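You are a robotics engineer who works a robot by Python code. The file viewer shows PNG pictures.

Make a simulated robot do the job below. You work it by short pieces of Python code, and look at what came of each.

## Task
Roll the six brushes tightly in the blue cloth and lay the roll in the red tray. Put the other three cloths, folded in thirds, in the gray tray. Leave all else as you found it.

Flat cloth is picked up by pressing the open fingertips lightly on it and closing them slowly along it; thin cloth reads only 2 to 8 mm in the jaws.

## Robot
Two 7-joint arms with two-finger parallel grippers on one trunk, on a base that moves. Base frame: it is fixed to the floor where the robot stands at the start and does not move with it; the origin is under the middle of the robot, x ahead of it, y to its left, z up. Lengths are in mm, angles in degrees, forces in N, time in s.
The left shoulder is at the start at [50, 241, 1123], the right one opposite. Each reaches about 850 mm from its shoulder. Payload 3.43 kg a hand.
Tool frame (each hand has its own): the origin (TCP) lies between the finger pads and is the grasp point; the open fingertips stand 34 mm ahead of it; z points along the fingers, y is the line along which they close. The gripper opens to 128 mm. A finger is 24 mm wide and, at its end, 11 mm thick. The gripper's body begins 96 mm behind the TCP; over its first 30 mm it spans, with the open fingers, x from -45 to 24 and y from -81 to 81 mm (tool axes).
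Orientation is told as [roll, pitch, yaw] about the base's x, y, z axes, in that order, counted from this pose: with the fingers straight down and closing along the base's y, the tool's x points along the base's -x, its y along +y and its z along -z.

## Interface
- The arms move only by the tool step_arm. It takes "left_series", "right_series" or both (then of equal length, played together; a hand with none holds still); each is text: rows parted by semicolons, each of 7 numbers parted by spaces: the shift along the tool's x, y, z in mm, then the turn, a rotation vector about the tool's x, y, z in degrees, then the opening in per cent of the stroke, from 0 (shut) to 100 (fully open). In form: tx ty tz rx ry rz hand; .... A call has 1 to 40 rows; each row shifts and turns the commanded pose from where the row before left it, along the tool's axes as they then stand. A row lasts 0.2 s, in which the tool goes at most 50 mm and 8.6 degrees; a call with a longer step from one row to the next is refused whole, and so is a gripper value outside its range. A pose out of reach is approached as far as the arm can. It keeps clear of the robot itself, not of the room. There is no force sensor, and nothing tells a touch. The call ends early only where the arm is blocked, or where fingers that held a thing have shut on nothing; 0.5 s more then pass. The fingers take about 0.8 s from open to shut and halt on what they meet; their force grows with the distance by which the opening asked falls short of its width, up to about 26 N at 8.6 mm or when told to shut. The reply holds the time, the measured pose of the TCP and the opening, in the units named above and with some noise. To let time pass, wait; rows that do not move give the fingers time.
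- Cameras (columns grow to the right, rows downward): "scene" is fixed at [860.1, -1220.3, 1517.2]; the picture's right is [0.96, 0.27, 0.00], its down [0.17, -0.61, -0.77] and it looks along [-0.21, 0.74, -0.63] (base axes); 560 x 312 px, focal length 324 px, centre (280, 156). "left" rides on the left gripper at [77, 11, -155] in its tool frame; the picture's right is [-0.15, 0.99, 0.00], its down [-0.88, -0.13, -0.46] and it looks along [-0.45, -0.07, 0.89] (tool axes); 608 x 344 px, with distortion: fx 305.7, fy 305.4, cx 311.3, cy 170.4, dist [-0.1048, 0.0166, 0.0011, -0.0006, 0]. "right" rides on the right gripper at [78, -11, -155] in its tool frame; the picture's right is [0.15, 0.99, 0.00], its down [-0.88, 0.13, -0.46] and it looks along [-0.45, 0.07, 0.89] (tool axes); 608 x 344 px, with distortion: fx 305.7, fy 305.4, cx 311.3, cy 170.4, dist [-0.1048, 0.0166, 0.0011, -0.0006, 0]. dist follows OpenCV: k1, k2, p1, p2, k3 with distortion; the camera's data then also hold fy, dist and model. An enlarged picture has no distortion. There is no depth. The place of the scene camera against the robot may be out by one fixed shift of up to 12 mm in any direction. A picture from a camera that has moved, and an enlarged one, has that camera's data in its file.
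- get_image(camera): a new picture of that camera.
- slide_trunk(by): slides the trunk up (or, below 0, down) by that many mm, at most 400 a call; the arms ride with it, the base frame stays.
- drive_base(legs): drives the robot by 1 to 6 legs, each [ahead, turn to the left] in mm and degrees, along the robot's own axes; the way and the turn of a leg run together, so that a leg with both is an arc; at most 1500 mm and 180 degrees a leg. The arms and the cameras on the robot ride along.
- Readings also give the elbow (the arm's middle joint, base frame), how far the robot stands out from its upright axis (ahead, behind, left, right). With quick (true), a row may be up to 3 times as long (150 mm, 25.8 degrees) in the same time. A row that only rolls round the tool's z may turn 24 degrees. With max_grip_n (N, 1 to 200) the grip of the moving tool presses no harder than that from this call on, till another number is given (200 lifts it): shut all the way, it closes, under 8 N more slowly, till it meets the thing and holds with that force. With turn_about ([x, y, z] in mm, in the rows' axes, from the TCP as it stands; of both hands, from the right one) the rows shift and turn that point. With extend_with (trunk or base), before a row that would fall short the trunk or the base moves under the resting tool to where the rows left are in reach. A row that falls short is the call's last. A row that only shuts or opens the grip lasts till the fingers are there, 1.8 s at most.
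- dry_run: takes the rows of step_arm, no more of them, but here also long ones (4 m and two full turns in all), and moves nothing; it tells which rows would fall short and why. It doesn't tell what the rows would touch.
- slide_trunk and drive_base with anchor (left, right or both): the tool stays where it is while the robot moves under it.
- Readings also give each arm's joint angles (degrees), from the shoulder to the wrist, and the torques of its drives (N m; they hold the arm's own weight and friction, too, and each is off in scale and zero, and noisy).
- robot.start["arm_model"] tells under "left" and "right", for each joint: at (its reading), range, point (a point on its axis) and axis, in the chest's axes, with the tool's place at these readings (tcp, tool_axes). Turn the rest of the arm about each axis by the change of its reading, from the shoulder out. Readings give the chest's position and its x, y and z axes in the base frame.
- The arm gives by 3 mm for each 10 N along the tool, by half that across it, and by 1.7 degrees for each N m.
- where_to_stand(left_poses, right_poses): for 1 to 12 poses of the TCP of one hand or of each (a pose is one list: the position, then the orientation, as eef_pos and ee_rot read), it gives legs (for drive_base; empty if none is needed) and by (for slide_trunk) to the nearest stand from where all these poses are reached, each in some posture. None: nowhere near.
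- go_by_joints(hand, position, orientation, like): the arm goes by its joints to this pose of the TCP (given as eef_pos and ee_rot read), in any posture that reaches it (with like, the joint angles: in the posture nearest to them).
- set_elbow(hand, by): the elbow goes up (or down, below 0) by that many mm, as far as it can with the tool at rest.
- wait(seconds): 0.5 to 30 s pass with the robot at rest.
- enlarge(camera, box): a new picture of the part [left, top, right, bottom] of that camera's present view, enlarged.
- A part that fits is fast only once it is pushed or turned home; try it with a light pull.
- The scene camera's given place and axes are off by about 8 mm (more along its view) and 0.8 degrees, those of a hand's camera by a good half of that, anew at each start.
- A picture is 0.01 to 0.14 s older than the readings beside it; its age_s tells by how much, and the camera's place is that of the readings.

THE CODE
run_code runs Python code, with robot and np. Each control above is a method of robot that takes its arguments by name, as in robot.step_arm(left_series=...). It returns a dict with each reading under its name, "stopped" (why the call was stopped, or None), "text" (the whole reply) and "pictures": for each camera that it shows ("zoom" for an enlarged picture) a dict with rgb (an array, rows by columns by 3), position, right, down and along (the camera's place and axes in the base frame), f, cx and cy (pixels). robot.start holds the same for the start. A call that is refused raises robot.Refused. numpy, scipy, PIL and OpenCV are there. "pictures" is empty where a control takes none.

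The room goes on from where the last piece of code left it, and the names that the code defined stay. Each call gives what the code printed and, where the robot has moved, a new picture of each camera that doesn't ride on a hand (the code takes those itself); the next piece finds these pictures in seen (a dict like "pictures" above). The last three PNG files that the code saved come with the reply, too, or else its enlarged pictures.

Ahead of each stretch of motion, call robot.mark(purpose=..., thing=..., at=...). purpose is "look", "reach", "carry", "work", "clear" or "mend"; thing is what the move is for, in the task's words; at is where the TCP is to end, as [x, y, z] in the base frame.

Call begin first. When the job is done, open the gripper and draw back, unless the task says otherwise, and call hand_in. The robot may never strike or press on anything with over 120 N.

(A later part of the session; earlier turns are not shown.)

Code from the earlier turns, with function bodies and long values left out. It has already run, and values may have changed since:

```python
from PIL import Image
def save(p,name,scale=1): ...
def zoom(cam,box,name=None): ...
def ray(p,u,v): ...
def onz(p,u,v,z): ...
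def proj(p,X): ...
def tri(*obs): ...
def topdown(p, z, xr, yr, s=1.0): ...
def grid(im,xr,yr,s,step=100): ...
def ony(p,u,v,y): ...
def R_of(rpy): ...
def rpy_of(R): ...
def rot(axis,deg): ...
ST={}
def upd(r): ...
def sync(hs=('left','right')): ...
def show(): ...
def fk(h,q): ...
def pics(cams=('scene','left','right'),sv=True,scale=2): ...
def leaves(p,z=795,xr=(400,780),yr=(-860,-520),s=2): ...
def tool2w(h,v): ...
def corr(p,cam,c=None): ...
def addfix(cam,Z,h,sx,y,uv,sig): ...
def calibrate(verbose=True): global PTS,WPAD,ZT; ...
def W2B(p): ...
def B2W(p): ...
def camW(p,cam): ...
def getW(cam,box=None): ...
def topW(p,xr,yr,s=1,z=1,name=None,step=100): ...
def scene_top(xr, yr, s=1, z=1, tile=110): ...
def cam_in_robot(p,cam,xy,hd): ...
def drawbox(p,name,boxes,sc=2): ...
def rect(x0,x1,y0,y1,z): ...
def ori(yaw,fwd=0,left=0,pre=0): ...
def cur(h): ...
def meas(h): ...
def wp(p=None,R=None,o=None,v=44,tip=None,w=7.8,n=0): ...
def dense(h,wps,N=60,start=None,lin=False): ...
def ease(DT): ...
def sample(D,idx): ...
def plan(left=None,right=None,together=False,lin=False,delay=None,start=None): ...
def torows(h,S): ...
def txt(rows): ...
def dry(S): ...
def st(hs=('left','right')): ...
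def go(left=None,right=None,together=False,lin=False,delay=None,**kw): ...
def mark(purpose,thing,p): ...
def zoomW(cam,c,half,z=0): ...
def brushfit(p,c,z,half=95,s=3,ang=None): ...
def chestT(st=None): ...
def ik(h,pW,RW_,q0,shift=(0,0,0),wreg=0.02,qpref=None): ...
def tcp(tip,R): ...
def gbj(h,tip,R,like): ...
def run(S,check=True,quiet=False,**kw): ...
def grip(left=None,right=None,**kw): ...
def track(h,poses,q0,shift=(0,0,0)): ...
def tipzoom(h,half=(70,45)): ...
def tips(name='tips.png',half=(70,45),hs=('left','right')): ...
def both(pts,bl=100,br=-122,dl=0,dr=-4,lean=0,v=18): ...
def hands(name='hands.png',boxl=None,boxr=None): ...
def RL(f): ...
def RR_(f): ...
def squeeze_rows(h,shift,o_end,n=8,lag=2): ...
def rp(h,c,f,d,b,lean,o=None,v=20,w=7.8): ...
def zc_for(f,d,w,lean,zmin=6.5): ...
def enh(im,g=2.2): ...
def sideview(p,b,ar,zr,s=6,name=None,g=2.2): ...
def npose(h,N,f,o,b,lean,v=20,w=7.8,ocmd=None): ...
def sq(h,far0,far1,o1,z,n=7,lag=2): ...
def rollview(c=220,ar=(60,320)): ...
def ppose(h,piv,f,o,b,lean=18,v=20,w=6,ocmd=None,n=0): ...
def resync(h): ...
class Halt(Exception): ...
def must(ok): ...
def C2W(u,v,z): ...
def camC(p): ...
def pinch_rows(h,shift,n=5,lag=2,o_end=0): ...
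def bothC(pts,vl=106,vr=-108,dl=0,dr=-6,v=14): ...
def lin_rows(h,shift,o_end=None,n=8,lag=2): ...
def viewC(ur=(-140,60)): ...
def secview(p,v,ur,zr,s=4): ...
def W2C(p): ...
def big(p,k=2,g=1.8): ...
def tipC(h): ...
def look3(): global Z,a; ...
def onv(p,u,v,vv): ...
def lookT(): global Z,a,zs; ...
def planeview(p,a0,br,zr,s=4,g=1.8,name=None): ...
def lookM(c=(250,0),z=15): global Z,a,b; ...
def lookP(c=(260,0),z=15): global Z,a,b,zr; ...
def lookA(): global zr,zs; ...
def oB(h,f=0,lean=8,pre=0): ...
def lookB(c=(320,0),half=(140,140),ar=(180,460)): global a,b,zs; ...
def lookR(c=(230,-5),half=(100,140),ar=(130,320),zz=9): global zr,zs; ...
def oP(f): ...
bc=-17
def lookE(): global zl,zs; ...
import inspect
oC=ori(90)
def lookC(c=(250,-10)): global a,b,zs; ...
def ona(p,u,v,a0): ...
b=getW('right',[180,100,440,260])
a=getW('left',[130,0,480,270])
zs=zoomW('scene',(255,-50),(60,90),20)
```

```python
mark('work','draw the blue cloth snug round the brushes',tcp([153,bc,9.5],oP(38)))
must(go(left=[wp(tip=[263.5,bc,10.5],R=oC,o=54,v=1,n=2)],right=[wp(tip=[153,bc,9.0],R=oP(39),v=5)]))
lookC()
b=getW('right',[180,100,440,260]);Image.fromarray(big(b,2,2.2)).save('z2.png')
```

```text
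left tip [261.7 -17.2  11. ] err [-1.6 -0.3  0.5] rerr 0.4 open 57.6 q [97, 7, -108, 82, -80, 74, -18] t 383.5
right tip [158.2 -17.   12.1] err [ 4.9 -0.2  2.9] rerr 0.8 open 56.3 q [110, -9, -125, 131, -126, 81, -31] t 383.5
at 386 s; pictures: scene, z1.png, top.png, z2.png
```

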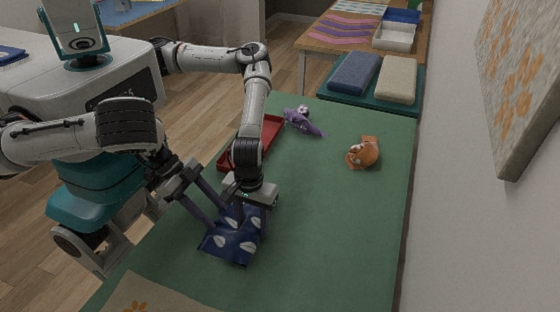

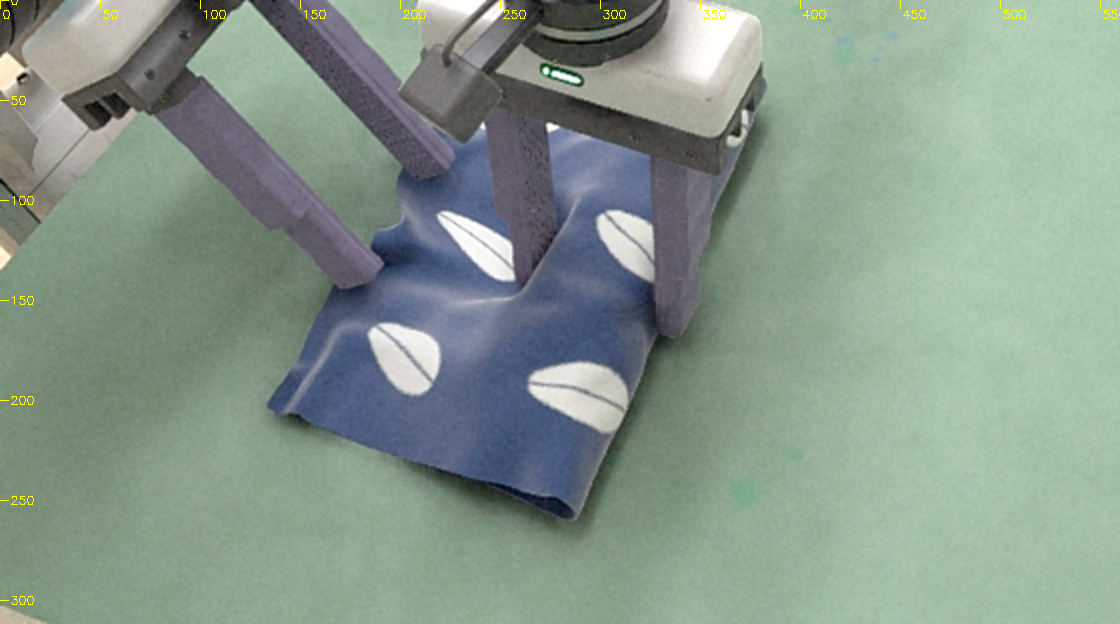

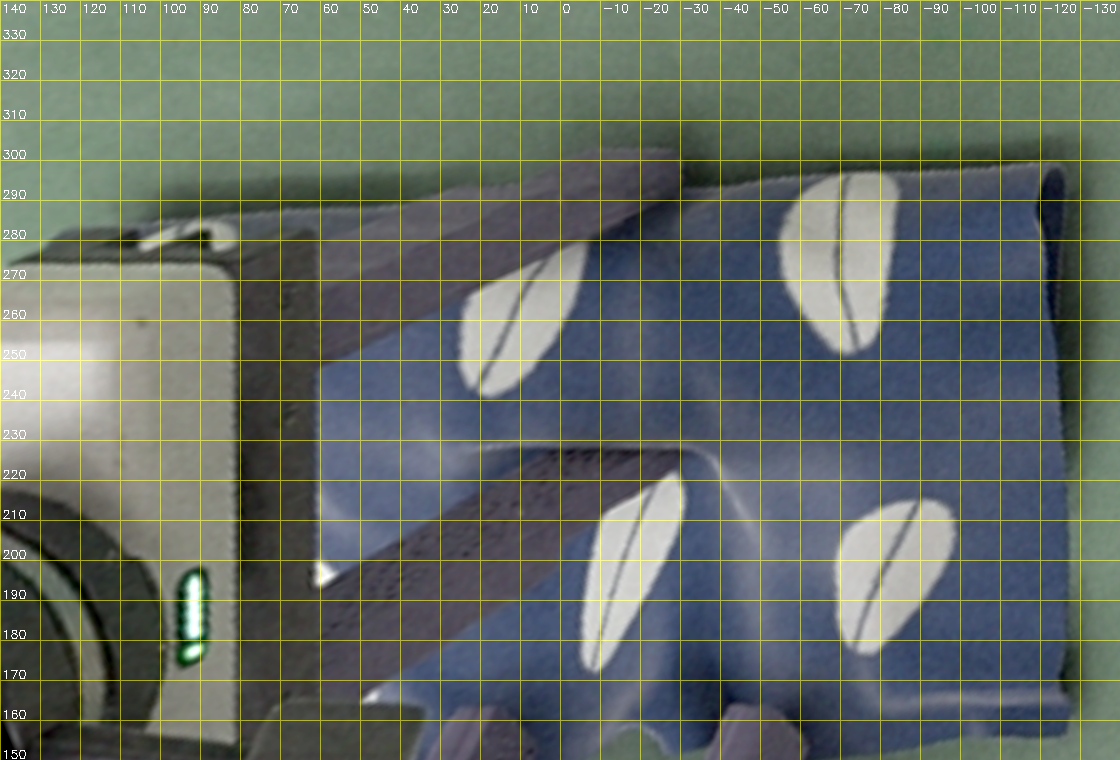

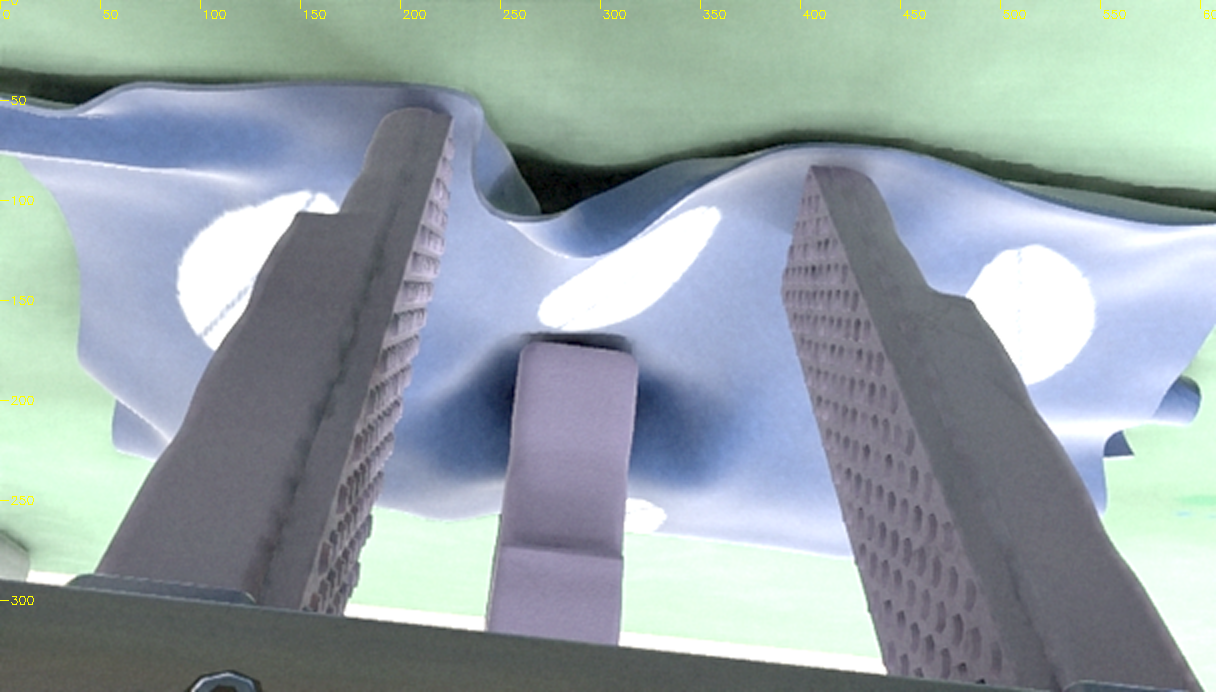

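```python
print('arch',[ona(b,u,v,262).round(0) for u,v in[(58,224),(80,229),(190,254),(220,260),(245,256),(335,266),(420,277),(552,257)]])
b=getW('right',[330,130,480,240]);Image.fromarray(big(b,2,2.2)).save('z2.png')
zs=zoomW('scene',(255,-115),(60,30),15);Image.fromarray(big(zs,2,2.6)).save('z1.png')
a=getW('left',[130,0,480,270]);Image.fromarray(big(a,2,2.0)).save('z3.png')
```

```text
arch [array([ 262., -117.,   34.]), array([ 262., -107.,   35.]), array([262., -57.,  41.]), array([262., -43.,  42.]), array([262., -32.,  39.]), array([262.,  10.,  39.]), array([262.,  50.,  40.]), array([262., 115.,  23.])]
at 390 s; pictures: z2.png, z1.png, z3.png
```

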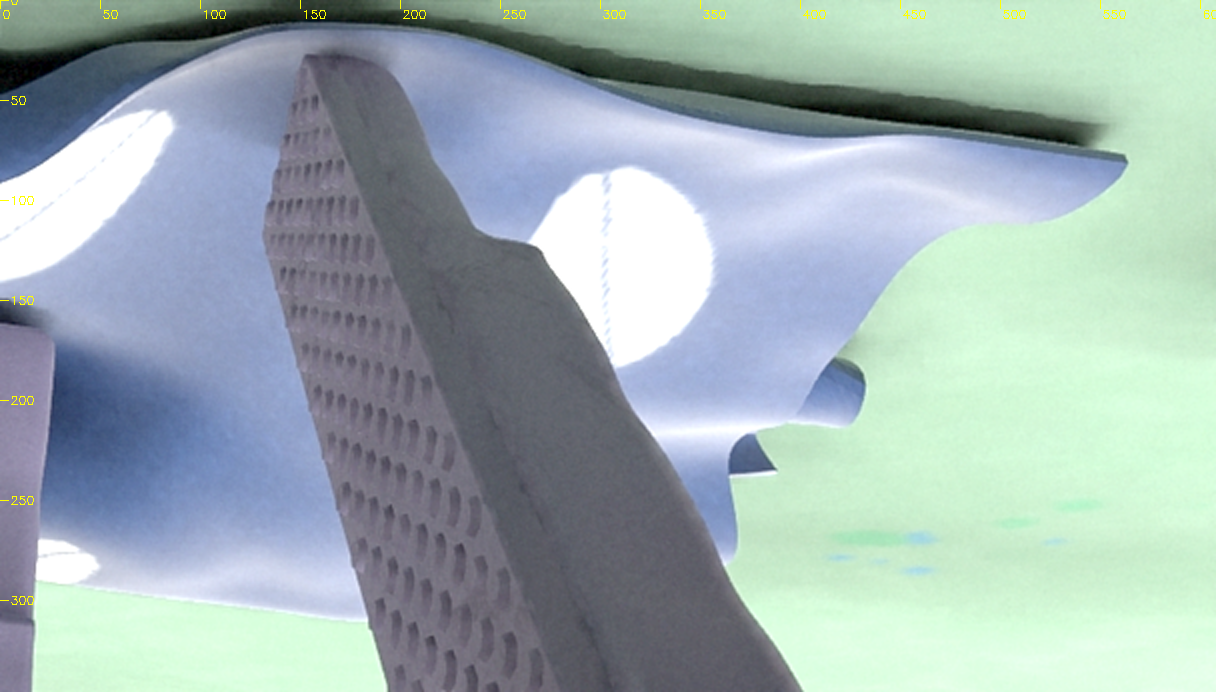

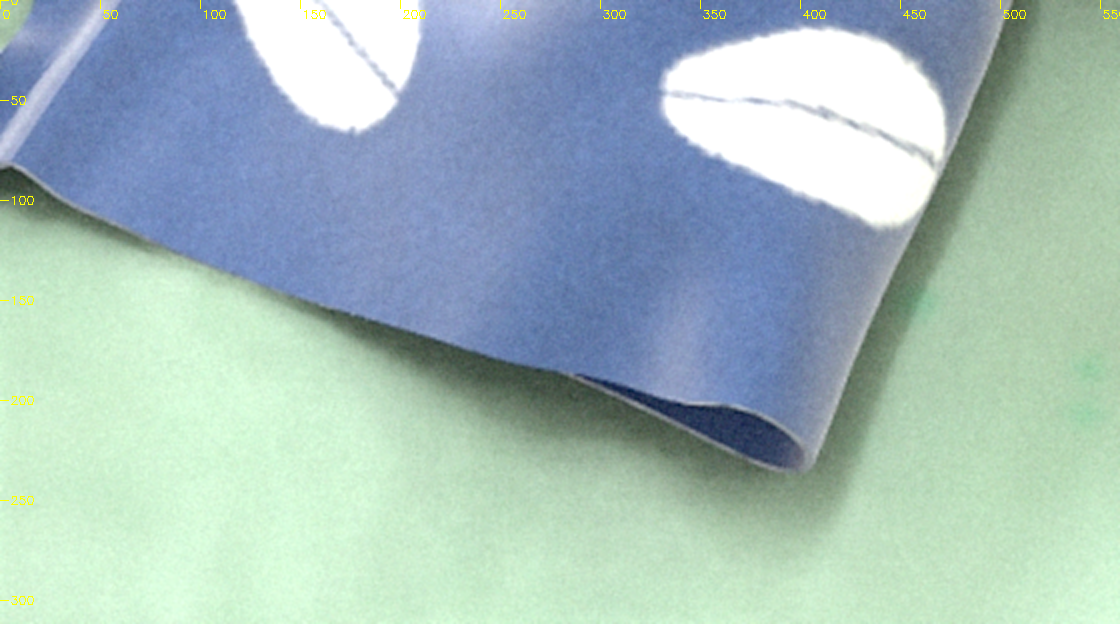

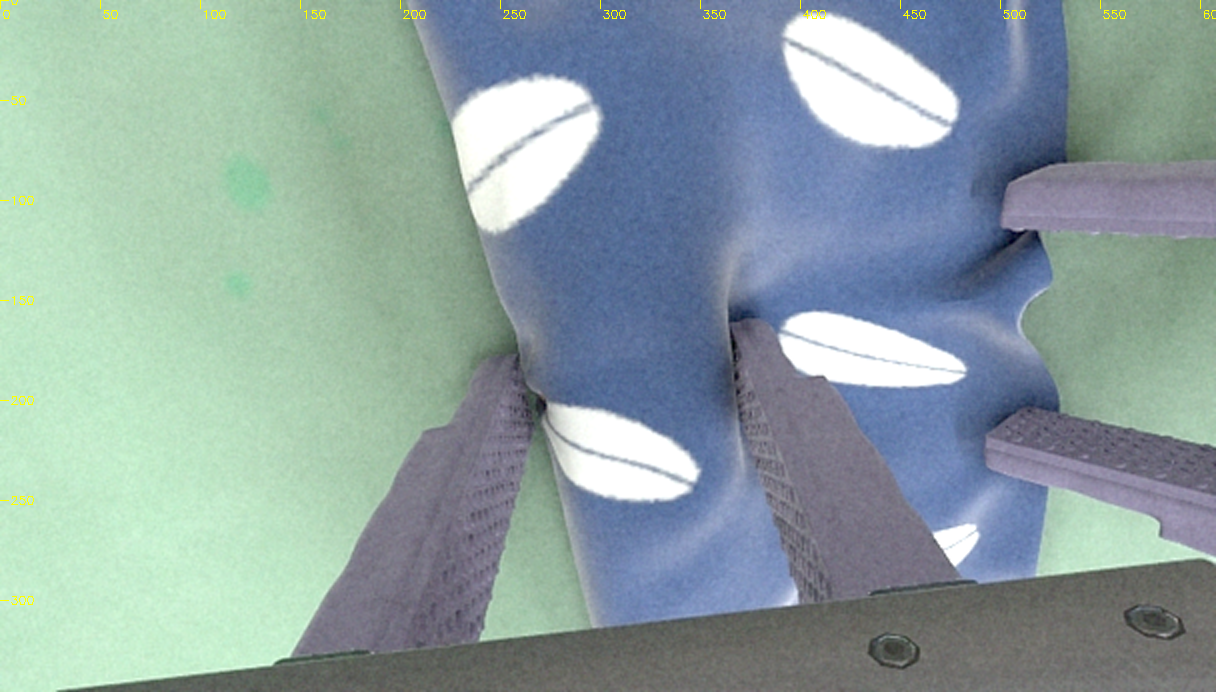

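```python
def onb(p,u,v,b0):
    P0=onz(p,u,v,0);P1=onz(p,u,v,50);t=(b0-P0[1])/(P1[1]-P0[1]);return P0+(P1-P0)*t
print([onb(b,u,v,124).round(0) for u,v in[(418,179),(432,196),(425,212),(387,235),(377,216),(563,80)]])
mark('reach','roll of brushes in the blue cloth',tcp([263.5,bc,8],oC))
must(go(left=[wp(tip=[263.5,bc,8],R=oC,o=50,v=1,n=3)],right=[wp(tip=[160,bc,22],R=oP(39),v=5)]))
must(grip(left=0))
lookC()
b=getW('right',[180,100,440,260]);Image.fromarray(big(b,2,2.2)).save('z2.png')
```

```text
[array([238., 124.,  -5.]), array([231., 124.,   3.]), array([236., 124.,   7.]), array([260., 124.,   7.]), array([266., 124.,  -2.]), array([167., 124.,  -7.])]
left tip [263.7 -16.7   9.5] err [0.3 0.2 1.5] rerr 0.2 open 50.4 q [97, 7, -108, 81, -80, 74, -18] t 391.6
right tip [161.7 -16.9  22.7] err [ 1.8 -0.1  0.8] rerr 0.5 open 56.3 q [112, -7, -124, 131, -124, 79, -33] t 391.6
left tip [263.5 -18.1  15.4] err [-0.  -1.   7.4] rerr 0.2 open 25.6 q [97, 7, -108, 81, -80, 74, -18] t 394.3
at 397 s; pictures: scene, z1.png, top.png, z2.png
```

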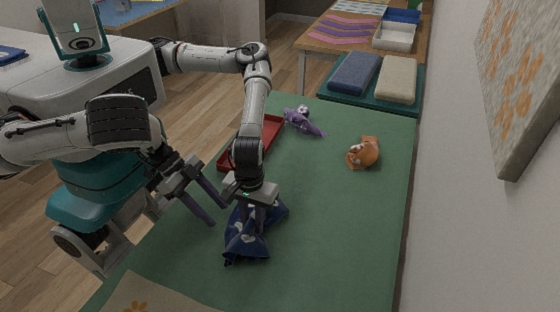

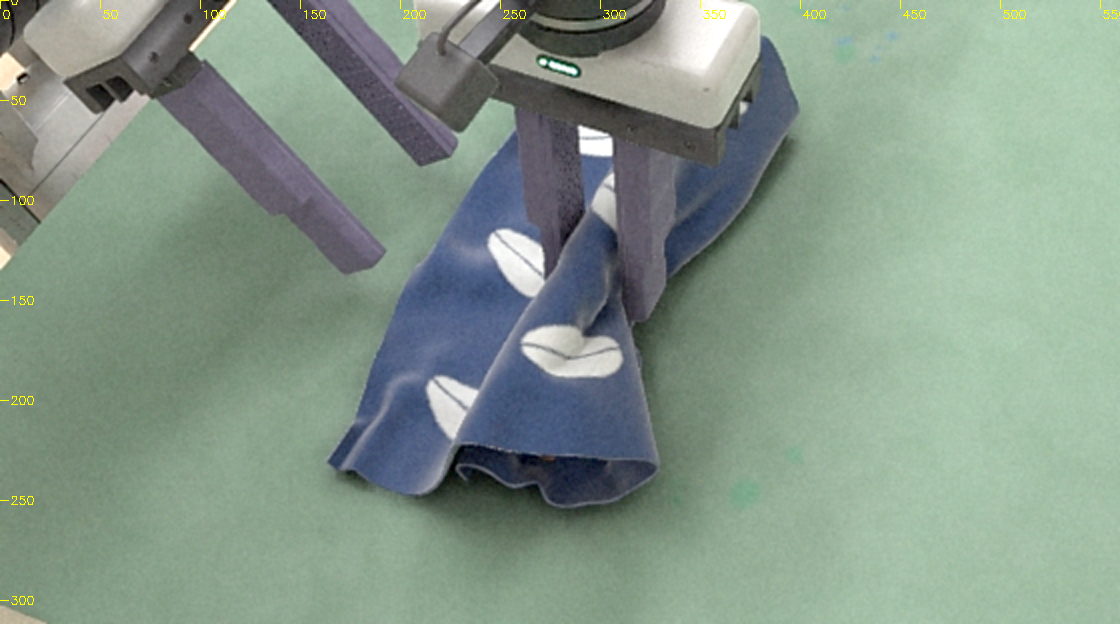

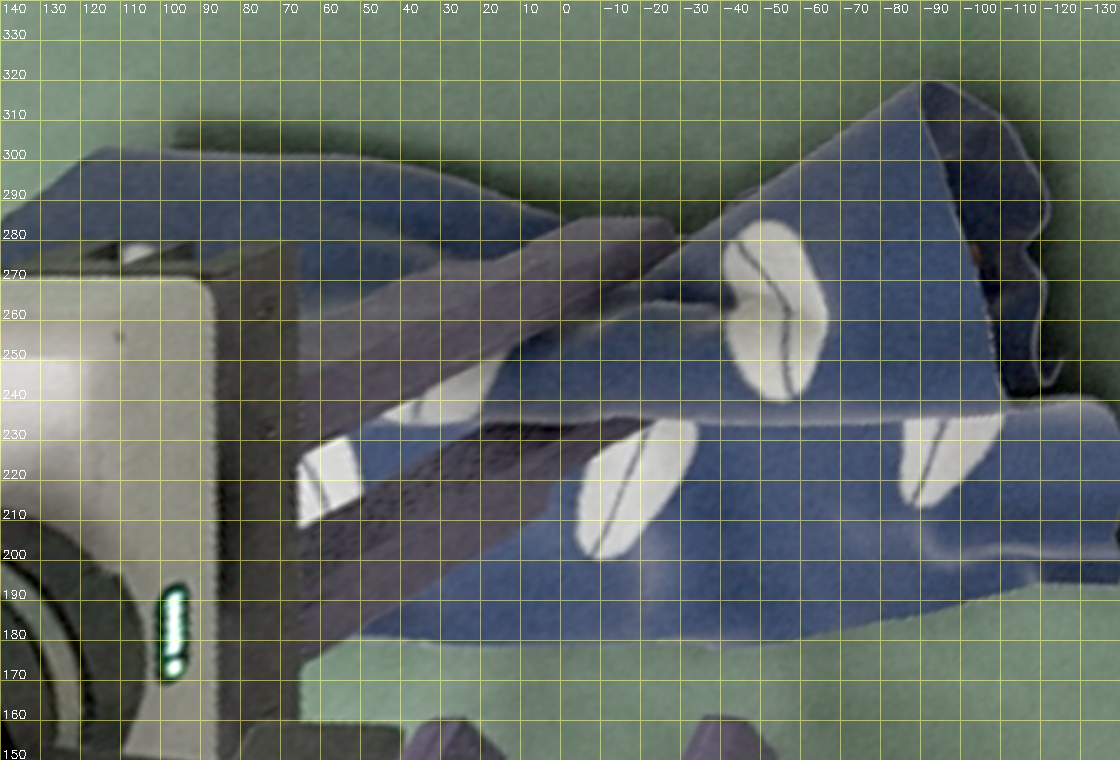

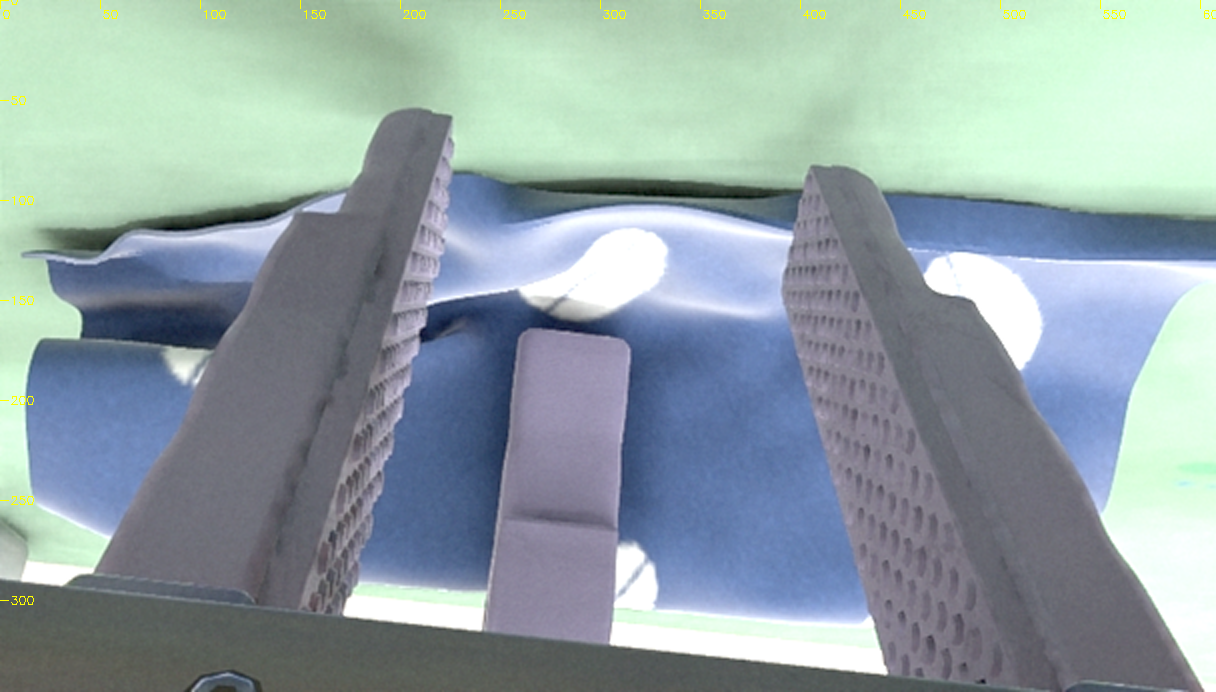

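```python
mark('mend','roll of brushes in the blue cloth',tcp([263.5,bc,10],oC))
must(go(left=[wp(tip=[263.5,bc,12],R=oC,o=40,v=2,n=2),wp(tip=[263.5,bc,10],R=oC,o=52,v=1,n=3)]))
lookC()
b=getW('right',[160,100,460,270]);Image.fromarray(big(b,2,2.2)).save('z2.png')
```

```text
left tip [263.5 -16.9  10.4] err [0.1 0.1 0.4] rerr 0.2 open 51.7 q [97, 7, -108, 81, -80, 74, -18] t 399.0
at 399 s; pictures: scene, z1.png, top.png, z2.png
```

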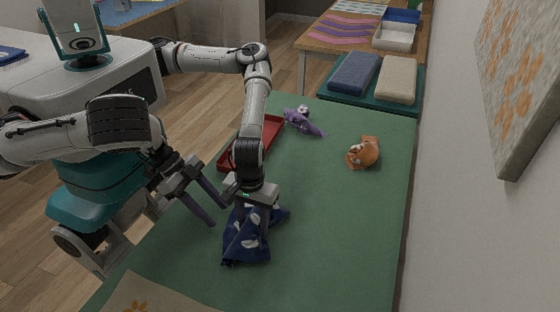

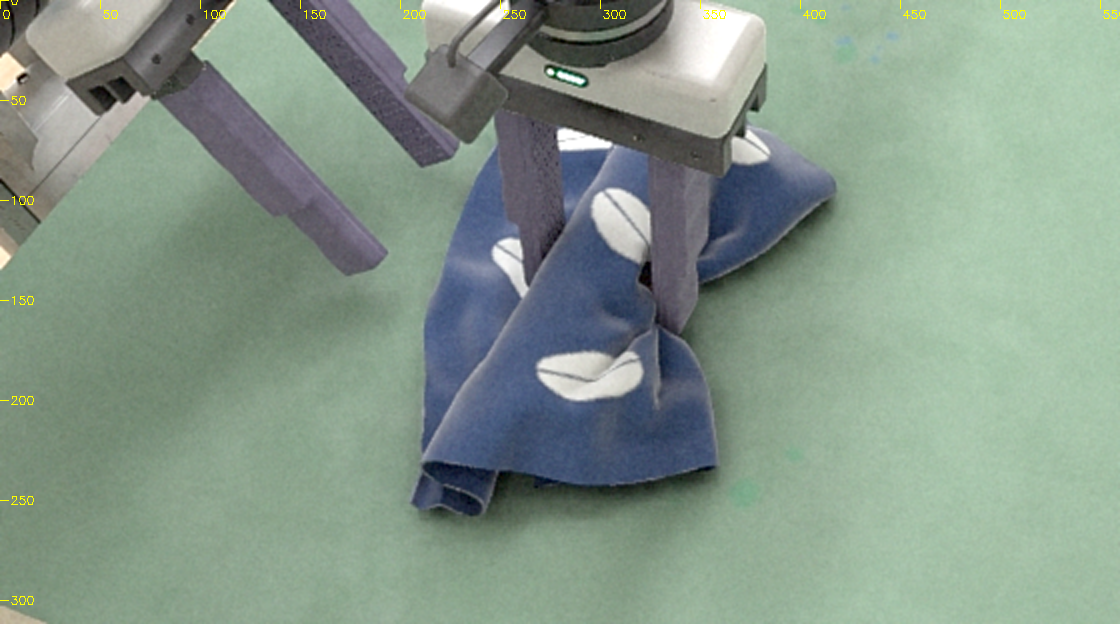

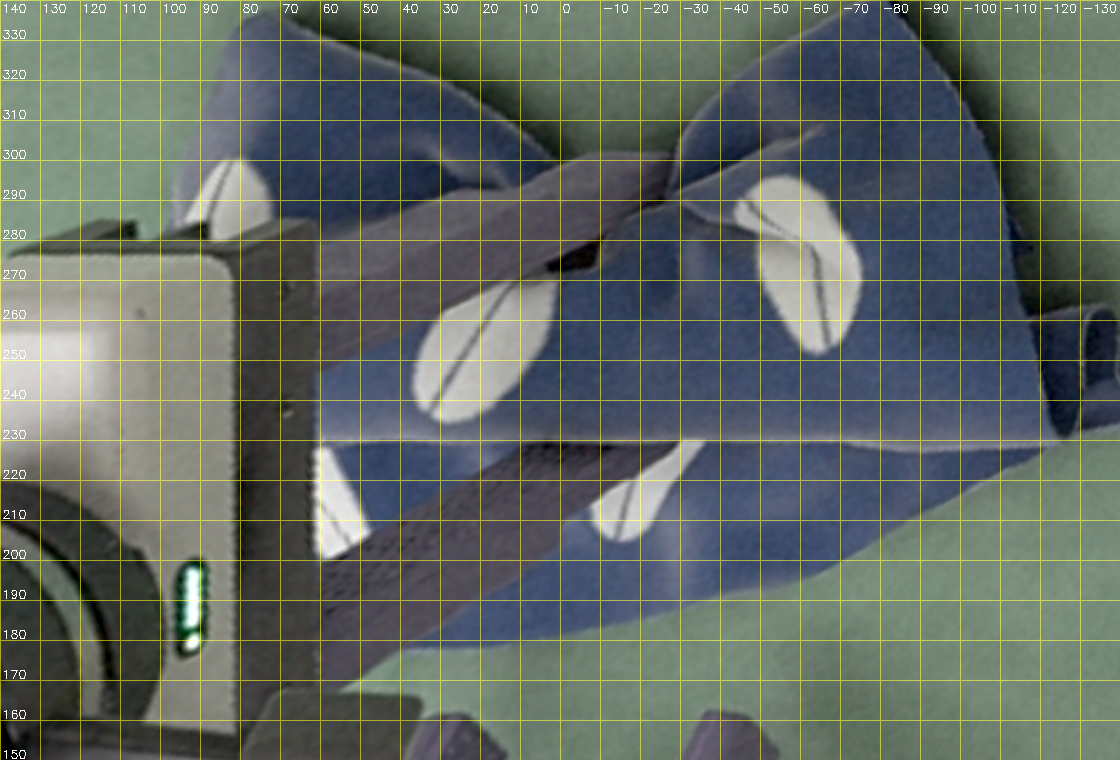

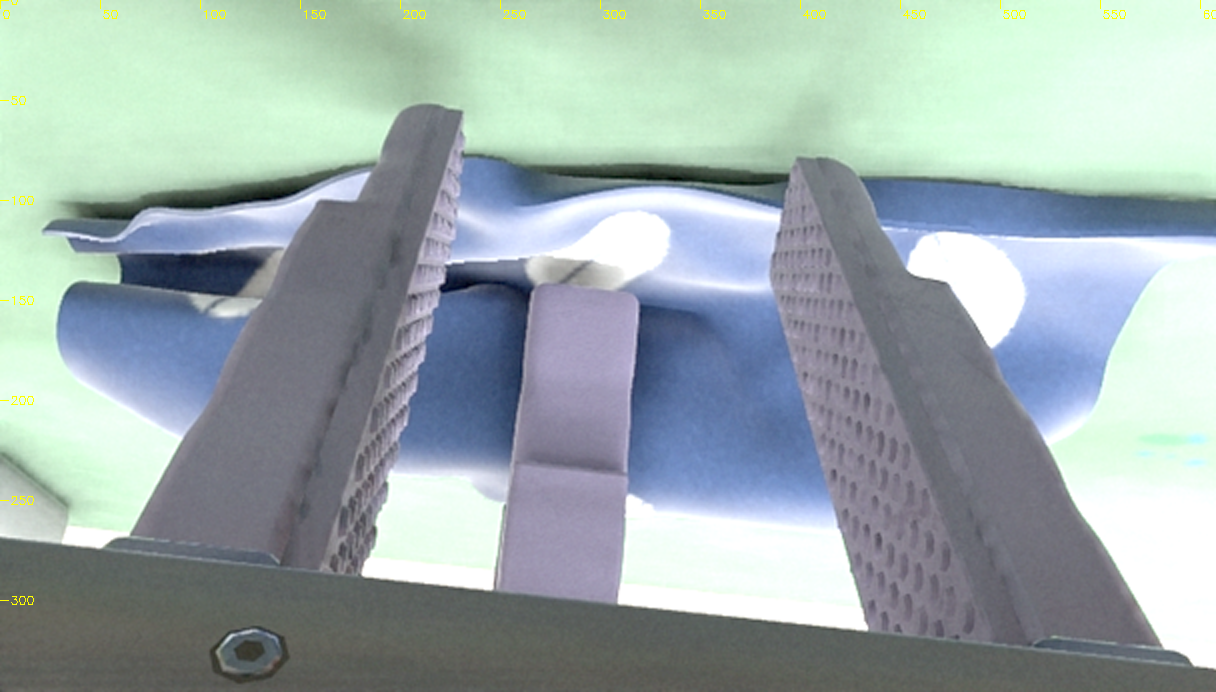

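```python
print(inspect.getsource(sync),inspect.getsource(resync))
mark('mend','corners of the blue cloth',tcp([205,105,70],oB('left')))
Sx=plan(left=[wp(tip=[263,bc,45],R=oC,o=60,v=14),wp(tip=[250,30,95],R=oC,o=40,v=30),wp(tip=[205,112,80],R=oB('left'),o=26,v=35)],
        right=[wp(tip=[160,-50,50],R=oP(32),o=50,v=25),wp(tip=[190,-130,85],R=ori(-50,fwd=10,left=6),o=30,v=35),wp(tip=[225,-135,80],R=oB('right'),o=26,v=30)])
must(run(Sx))
lookB(c=(260,0),half=(120,160),ar=(130,370))
```

```text
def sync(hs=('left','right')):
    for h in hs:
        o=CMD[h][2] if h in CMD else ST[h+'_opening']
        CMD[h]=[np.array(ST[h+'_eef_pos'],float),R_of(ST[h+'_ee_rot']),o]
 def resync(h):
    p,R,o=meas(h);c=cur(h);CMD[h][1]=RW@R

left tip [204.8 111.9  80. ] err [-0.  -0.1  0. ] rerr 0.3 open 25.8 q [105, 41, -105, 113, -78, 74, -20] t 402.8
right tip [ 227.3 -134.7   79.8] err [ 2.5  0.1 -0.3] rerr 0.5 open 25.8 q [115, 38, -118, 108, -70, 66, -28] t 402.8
at 403 s; pictures: scene, hands.png, z1.png, top.png
```

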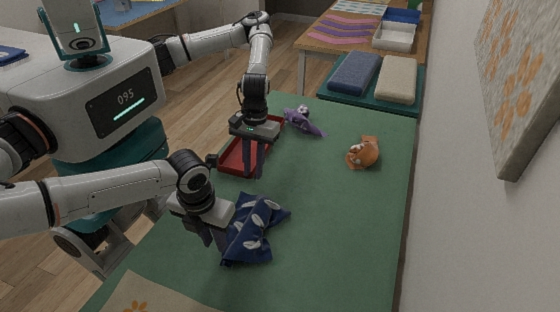

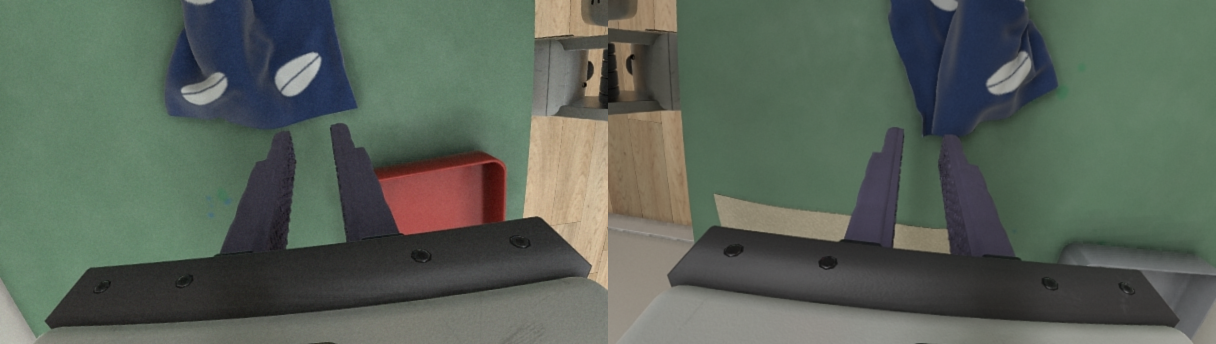

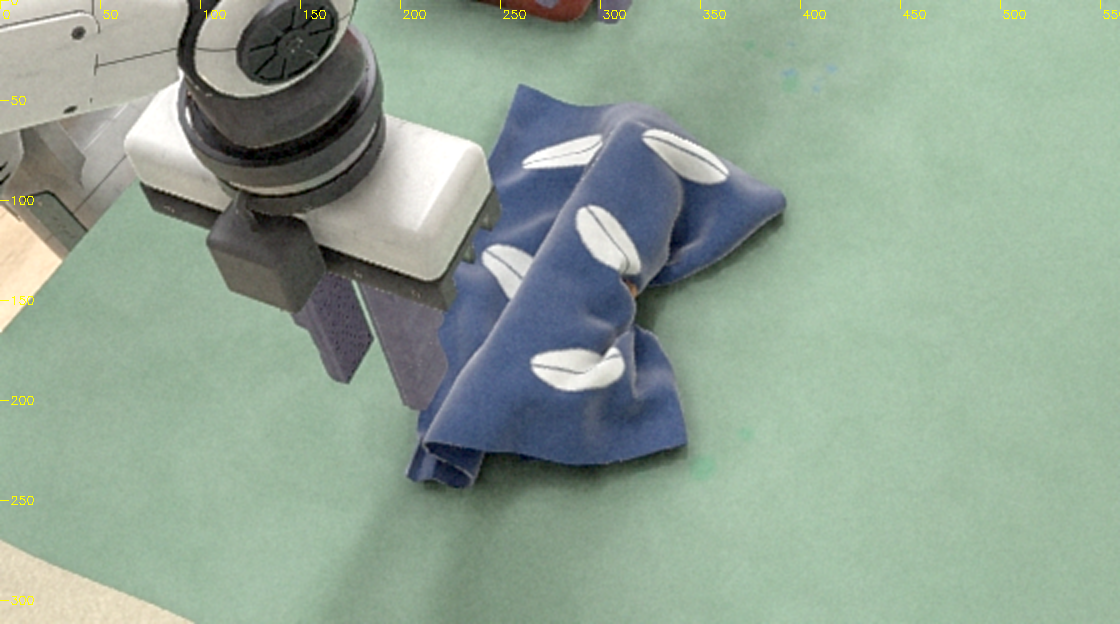

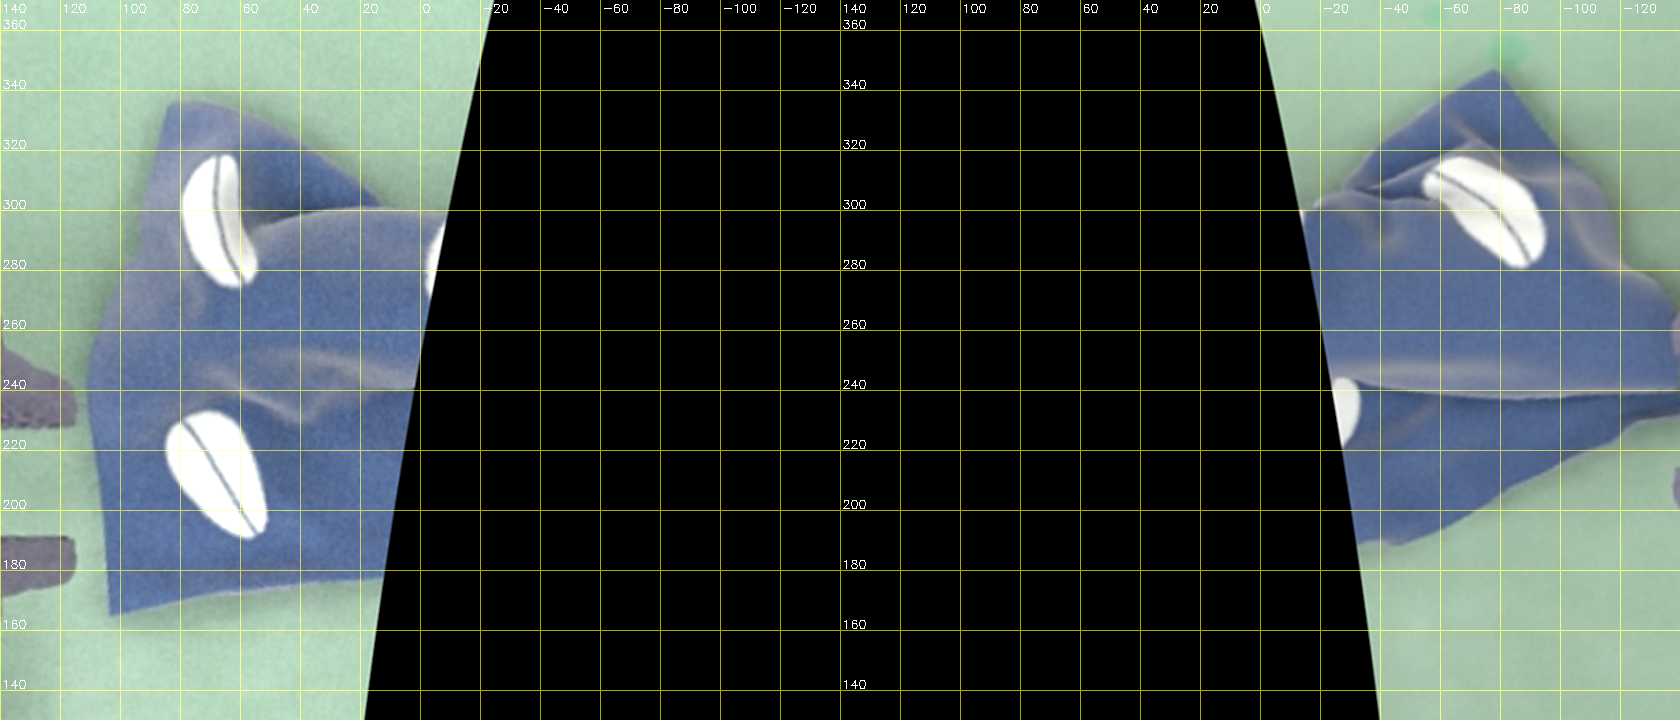

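```python
zs=zoomW('scene',(285,-12),(32,36),20);Image.fromarray(big(zs,2,2.4)).save('z1.png')
zr=getW('right',[260,20,460,150]);Image.fromarray(big(zr,2,2.2)).save('z2.png')
zl=getW('left',[150,0,380,140]);Image.fromarray(big(zl,2,2.2)).save('z3.png')
```

```text
at 403 s; pictures: z1.png, z2.png, z3.png
```

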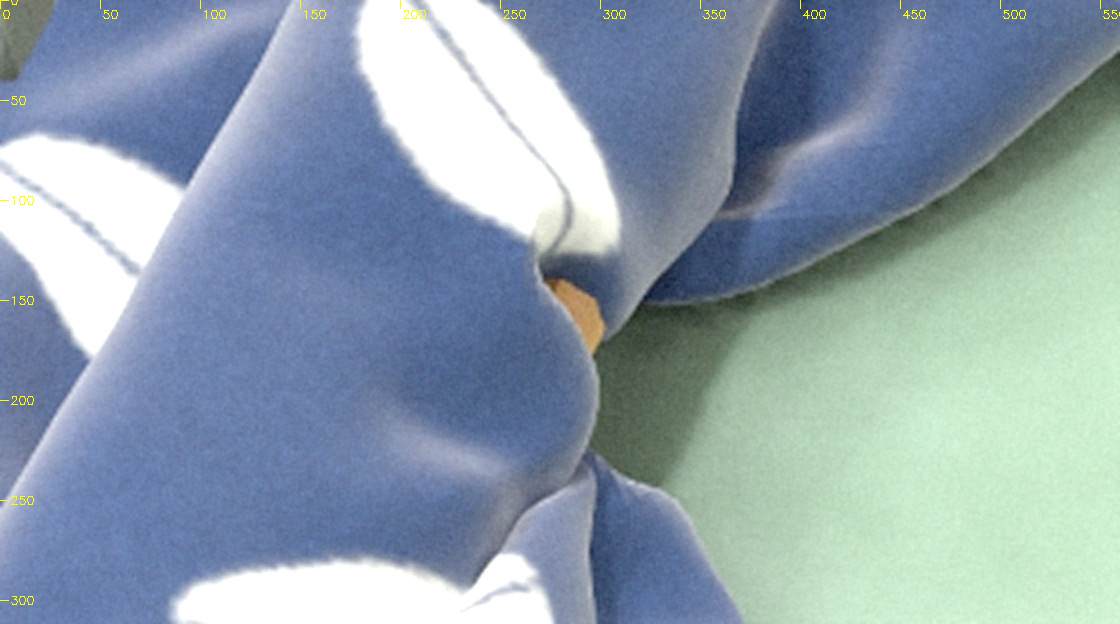

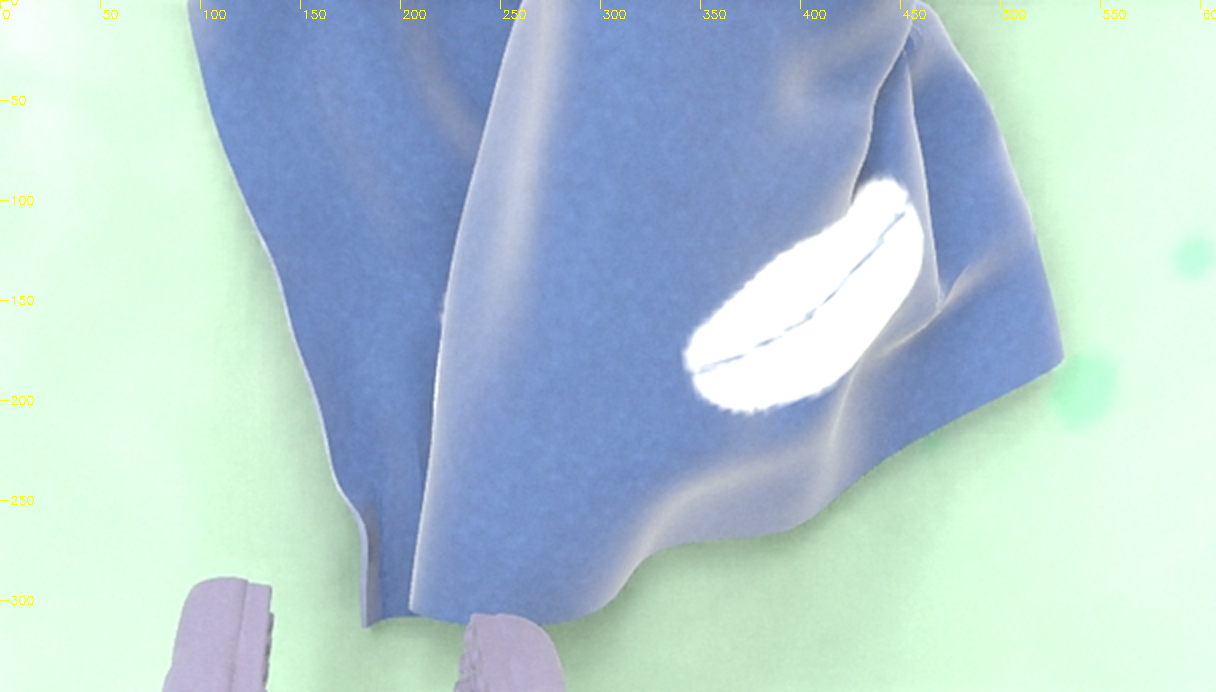

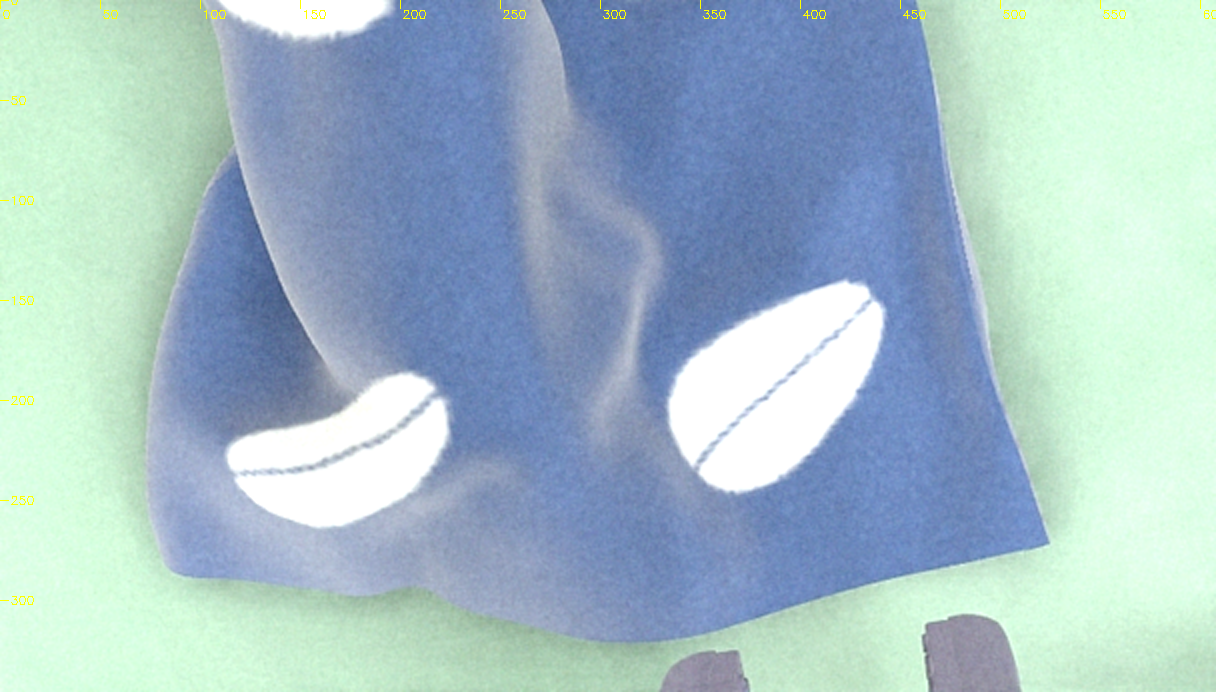

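```python
RL=oB('left',lean=10,pre=5);RR=oB('right',lean=14,pre=20)
pl=np.array([179,91,1.5]);pr=np.array([215,-77,3.4])
Sx=plan(left=[wp(tip=pl+[0,3,25],R=RL,o=26,v=25),wp(tip=pl,R=RL,v=8)],right=[wp(tip=pr+[-4,-5,25],R=RR,o=20,v=25),wp(tip=pr,R=RR,v=8)],together=True)
print(dry(Sx))
S2=plan(left=[wp(tip=[200,91,80],R=oB('left',lean=12)),wp(tip=[300,88,135],R=oB('left',lean=12)),wp(tip=[400,88,90],R=oB('left',lean=12))],
        right=[wp(tip=[215,-80,80],R=oB('right',lean=14)),wp(tip=[300,-84,135],R=oB('right',lean=14)),wp(tip=[400,-84,90],R=oB('right',lean=14))],together=True,start={h:Sx[h][-1] for h in Sx})
print(dry({h:Sx[h]+S2[h] for h in Sx}))
```

```text
every row is in reach
every row is in reach
at 403 s; pictures: scene
```

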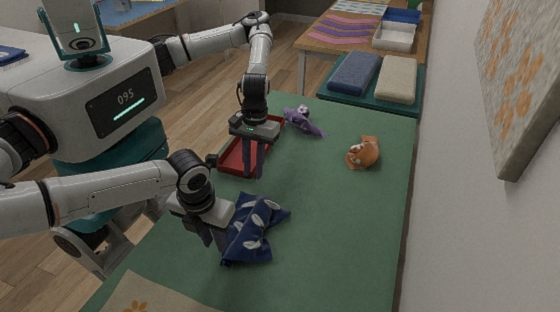

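```python
mark('mend','hem of the blue cloth',tcp(pl,RL))
must(run(Sx))
must(run({'left':pinch_rows('left',[9,1,0]),'right':pinch_rows('right',[6,2,0])},check=False))
Z=tips()
```

```text
left tip [178.8  90.7   5.7] err [-0.2 -0.4  4.2] rerr 0.4 open 25.8 q [97, 39, -110, 119, -91, 64, -7] t 404.8
right tip [216.5 -76.5   7.1] err [1.7 0.3 3.6] rerr 0.7 open 19.5 q [102, 31, -116, 102, -72, 58, -48] t 404.8
left tip [187.3  90.8   5.7] err [-0.8 -1.1  4.2] rerr 0.2 open 2.4 q [97, 39, -109, 117, -90, 64, -9] t 407.2
right tip [222.6 -73.7   7.2] err [1.9 1.2 3.7] rerr 0.8 open 2.6 q [101, 30, -116, 100, -72, 59, -49] t 407.2
at 407 s; pictures: scene, tips.png
```

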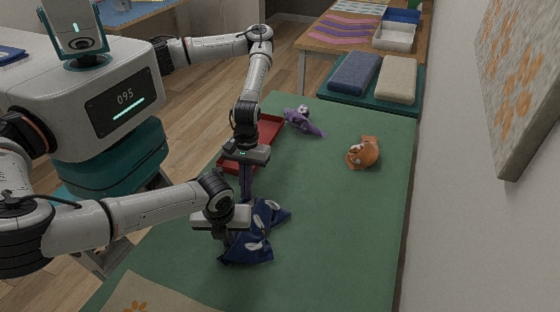

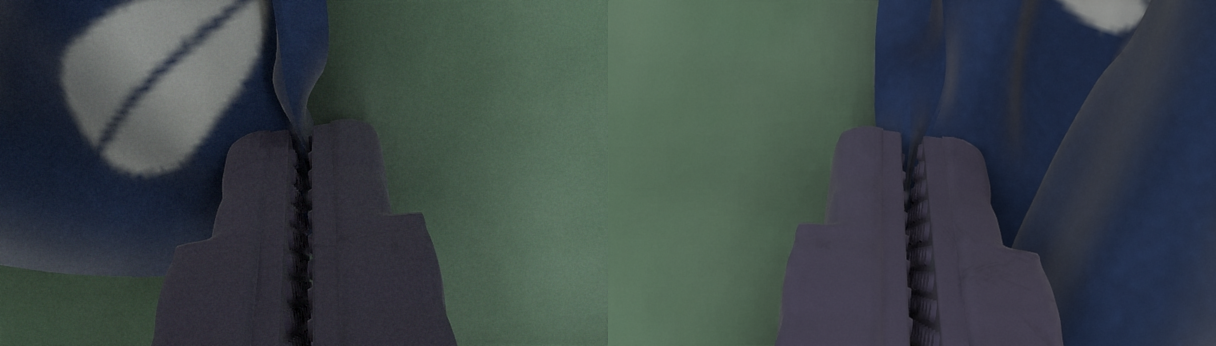

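```python
mark('mend','open the blue cloth',tcp([295,86,125],oB('left',lean=12)))
must(go(left=[wp(tip=[192,90,40],R=oB('left',lean=11),v=14),wp(tip=[230,88,100],R=oB('left',lean=12),v=25),wp(tip=[295,86,125],R=oB('left',lean=12),v=22)],
        right=[wp(tip=[212,-78,40],R=oB('right',lean=14,pre=8),v=14),wp(tip=[235,-83,100],R=oB('right',lean=14),v=25),wp(tip=[295,-85,125],R=oB('right',lean=14),v=22)],together=True))
a,b=hands();zs=zoomW('scene',(275,0),(110,160),40);Image.fromarray(big(zs,2,1.8)).save('z1.png')
Image.fromarray(np.hstack([big(a,1,1.8),big(b,1,1.8)])).save('hands.png')
```

```text
left tip [294.8  85.5 125.2] err [ 0.  -0.6  0.2] rerr 0.5 open 2.4 q [105, 32, -100, 89, -70, 78, -35] t 409.7
right tip [297.6 -83.2 124.7] err [ 2.8  1.7 -0.3] rerr 0.5 open 2.2 q [112, 28, -111, 88, -61, 70, -38] t 409.7
at 411 s; pictures: scene, z1.png, hands.png
```

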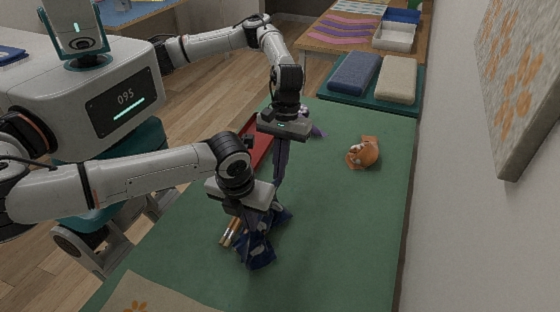

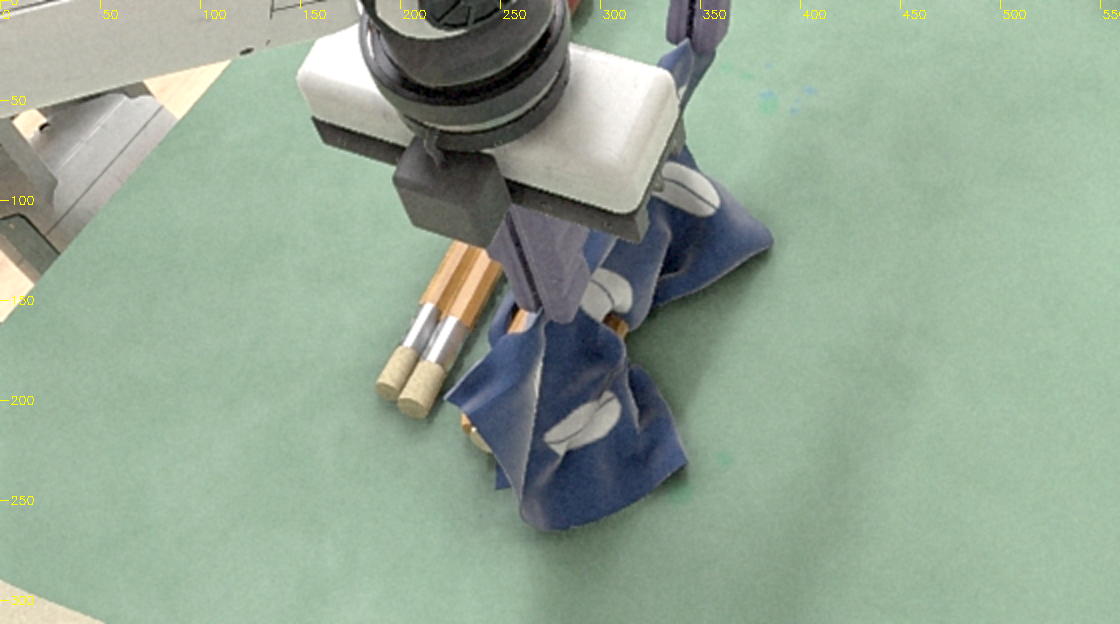

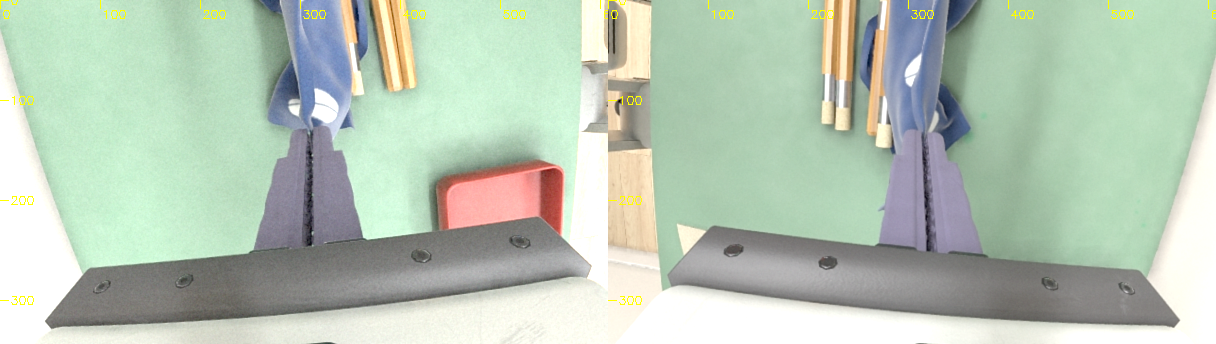

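```python
zl=getW('left',[220,0,440,140]);Image.fromarray(big(zl,2,2.0)).save('z2.png')
zr=getW('right',[180,0,420,160]);Image.fromarray(big(zr,2,2.0)).save('z3.png')
zs=zoomW('scene',(280,-30),(55,70),25);Image.fromarray(big(zs,2,2.4)).save('z1.png')
```

```text
at 411 s; pictures: z2.png, z3.png, z1.png
```

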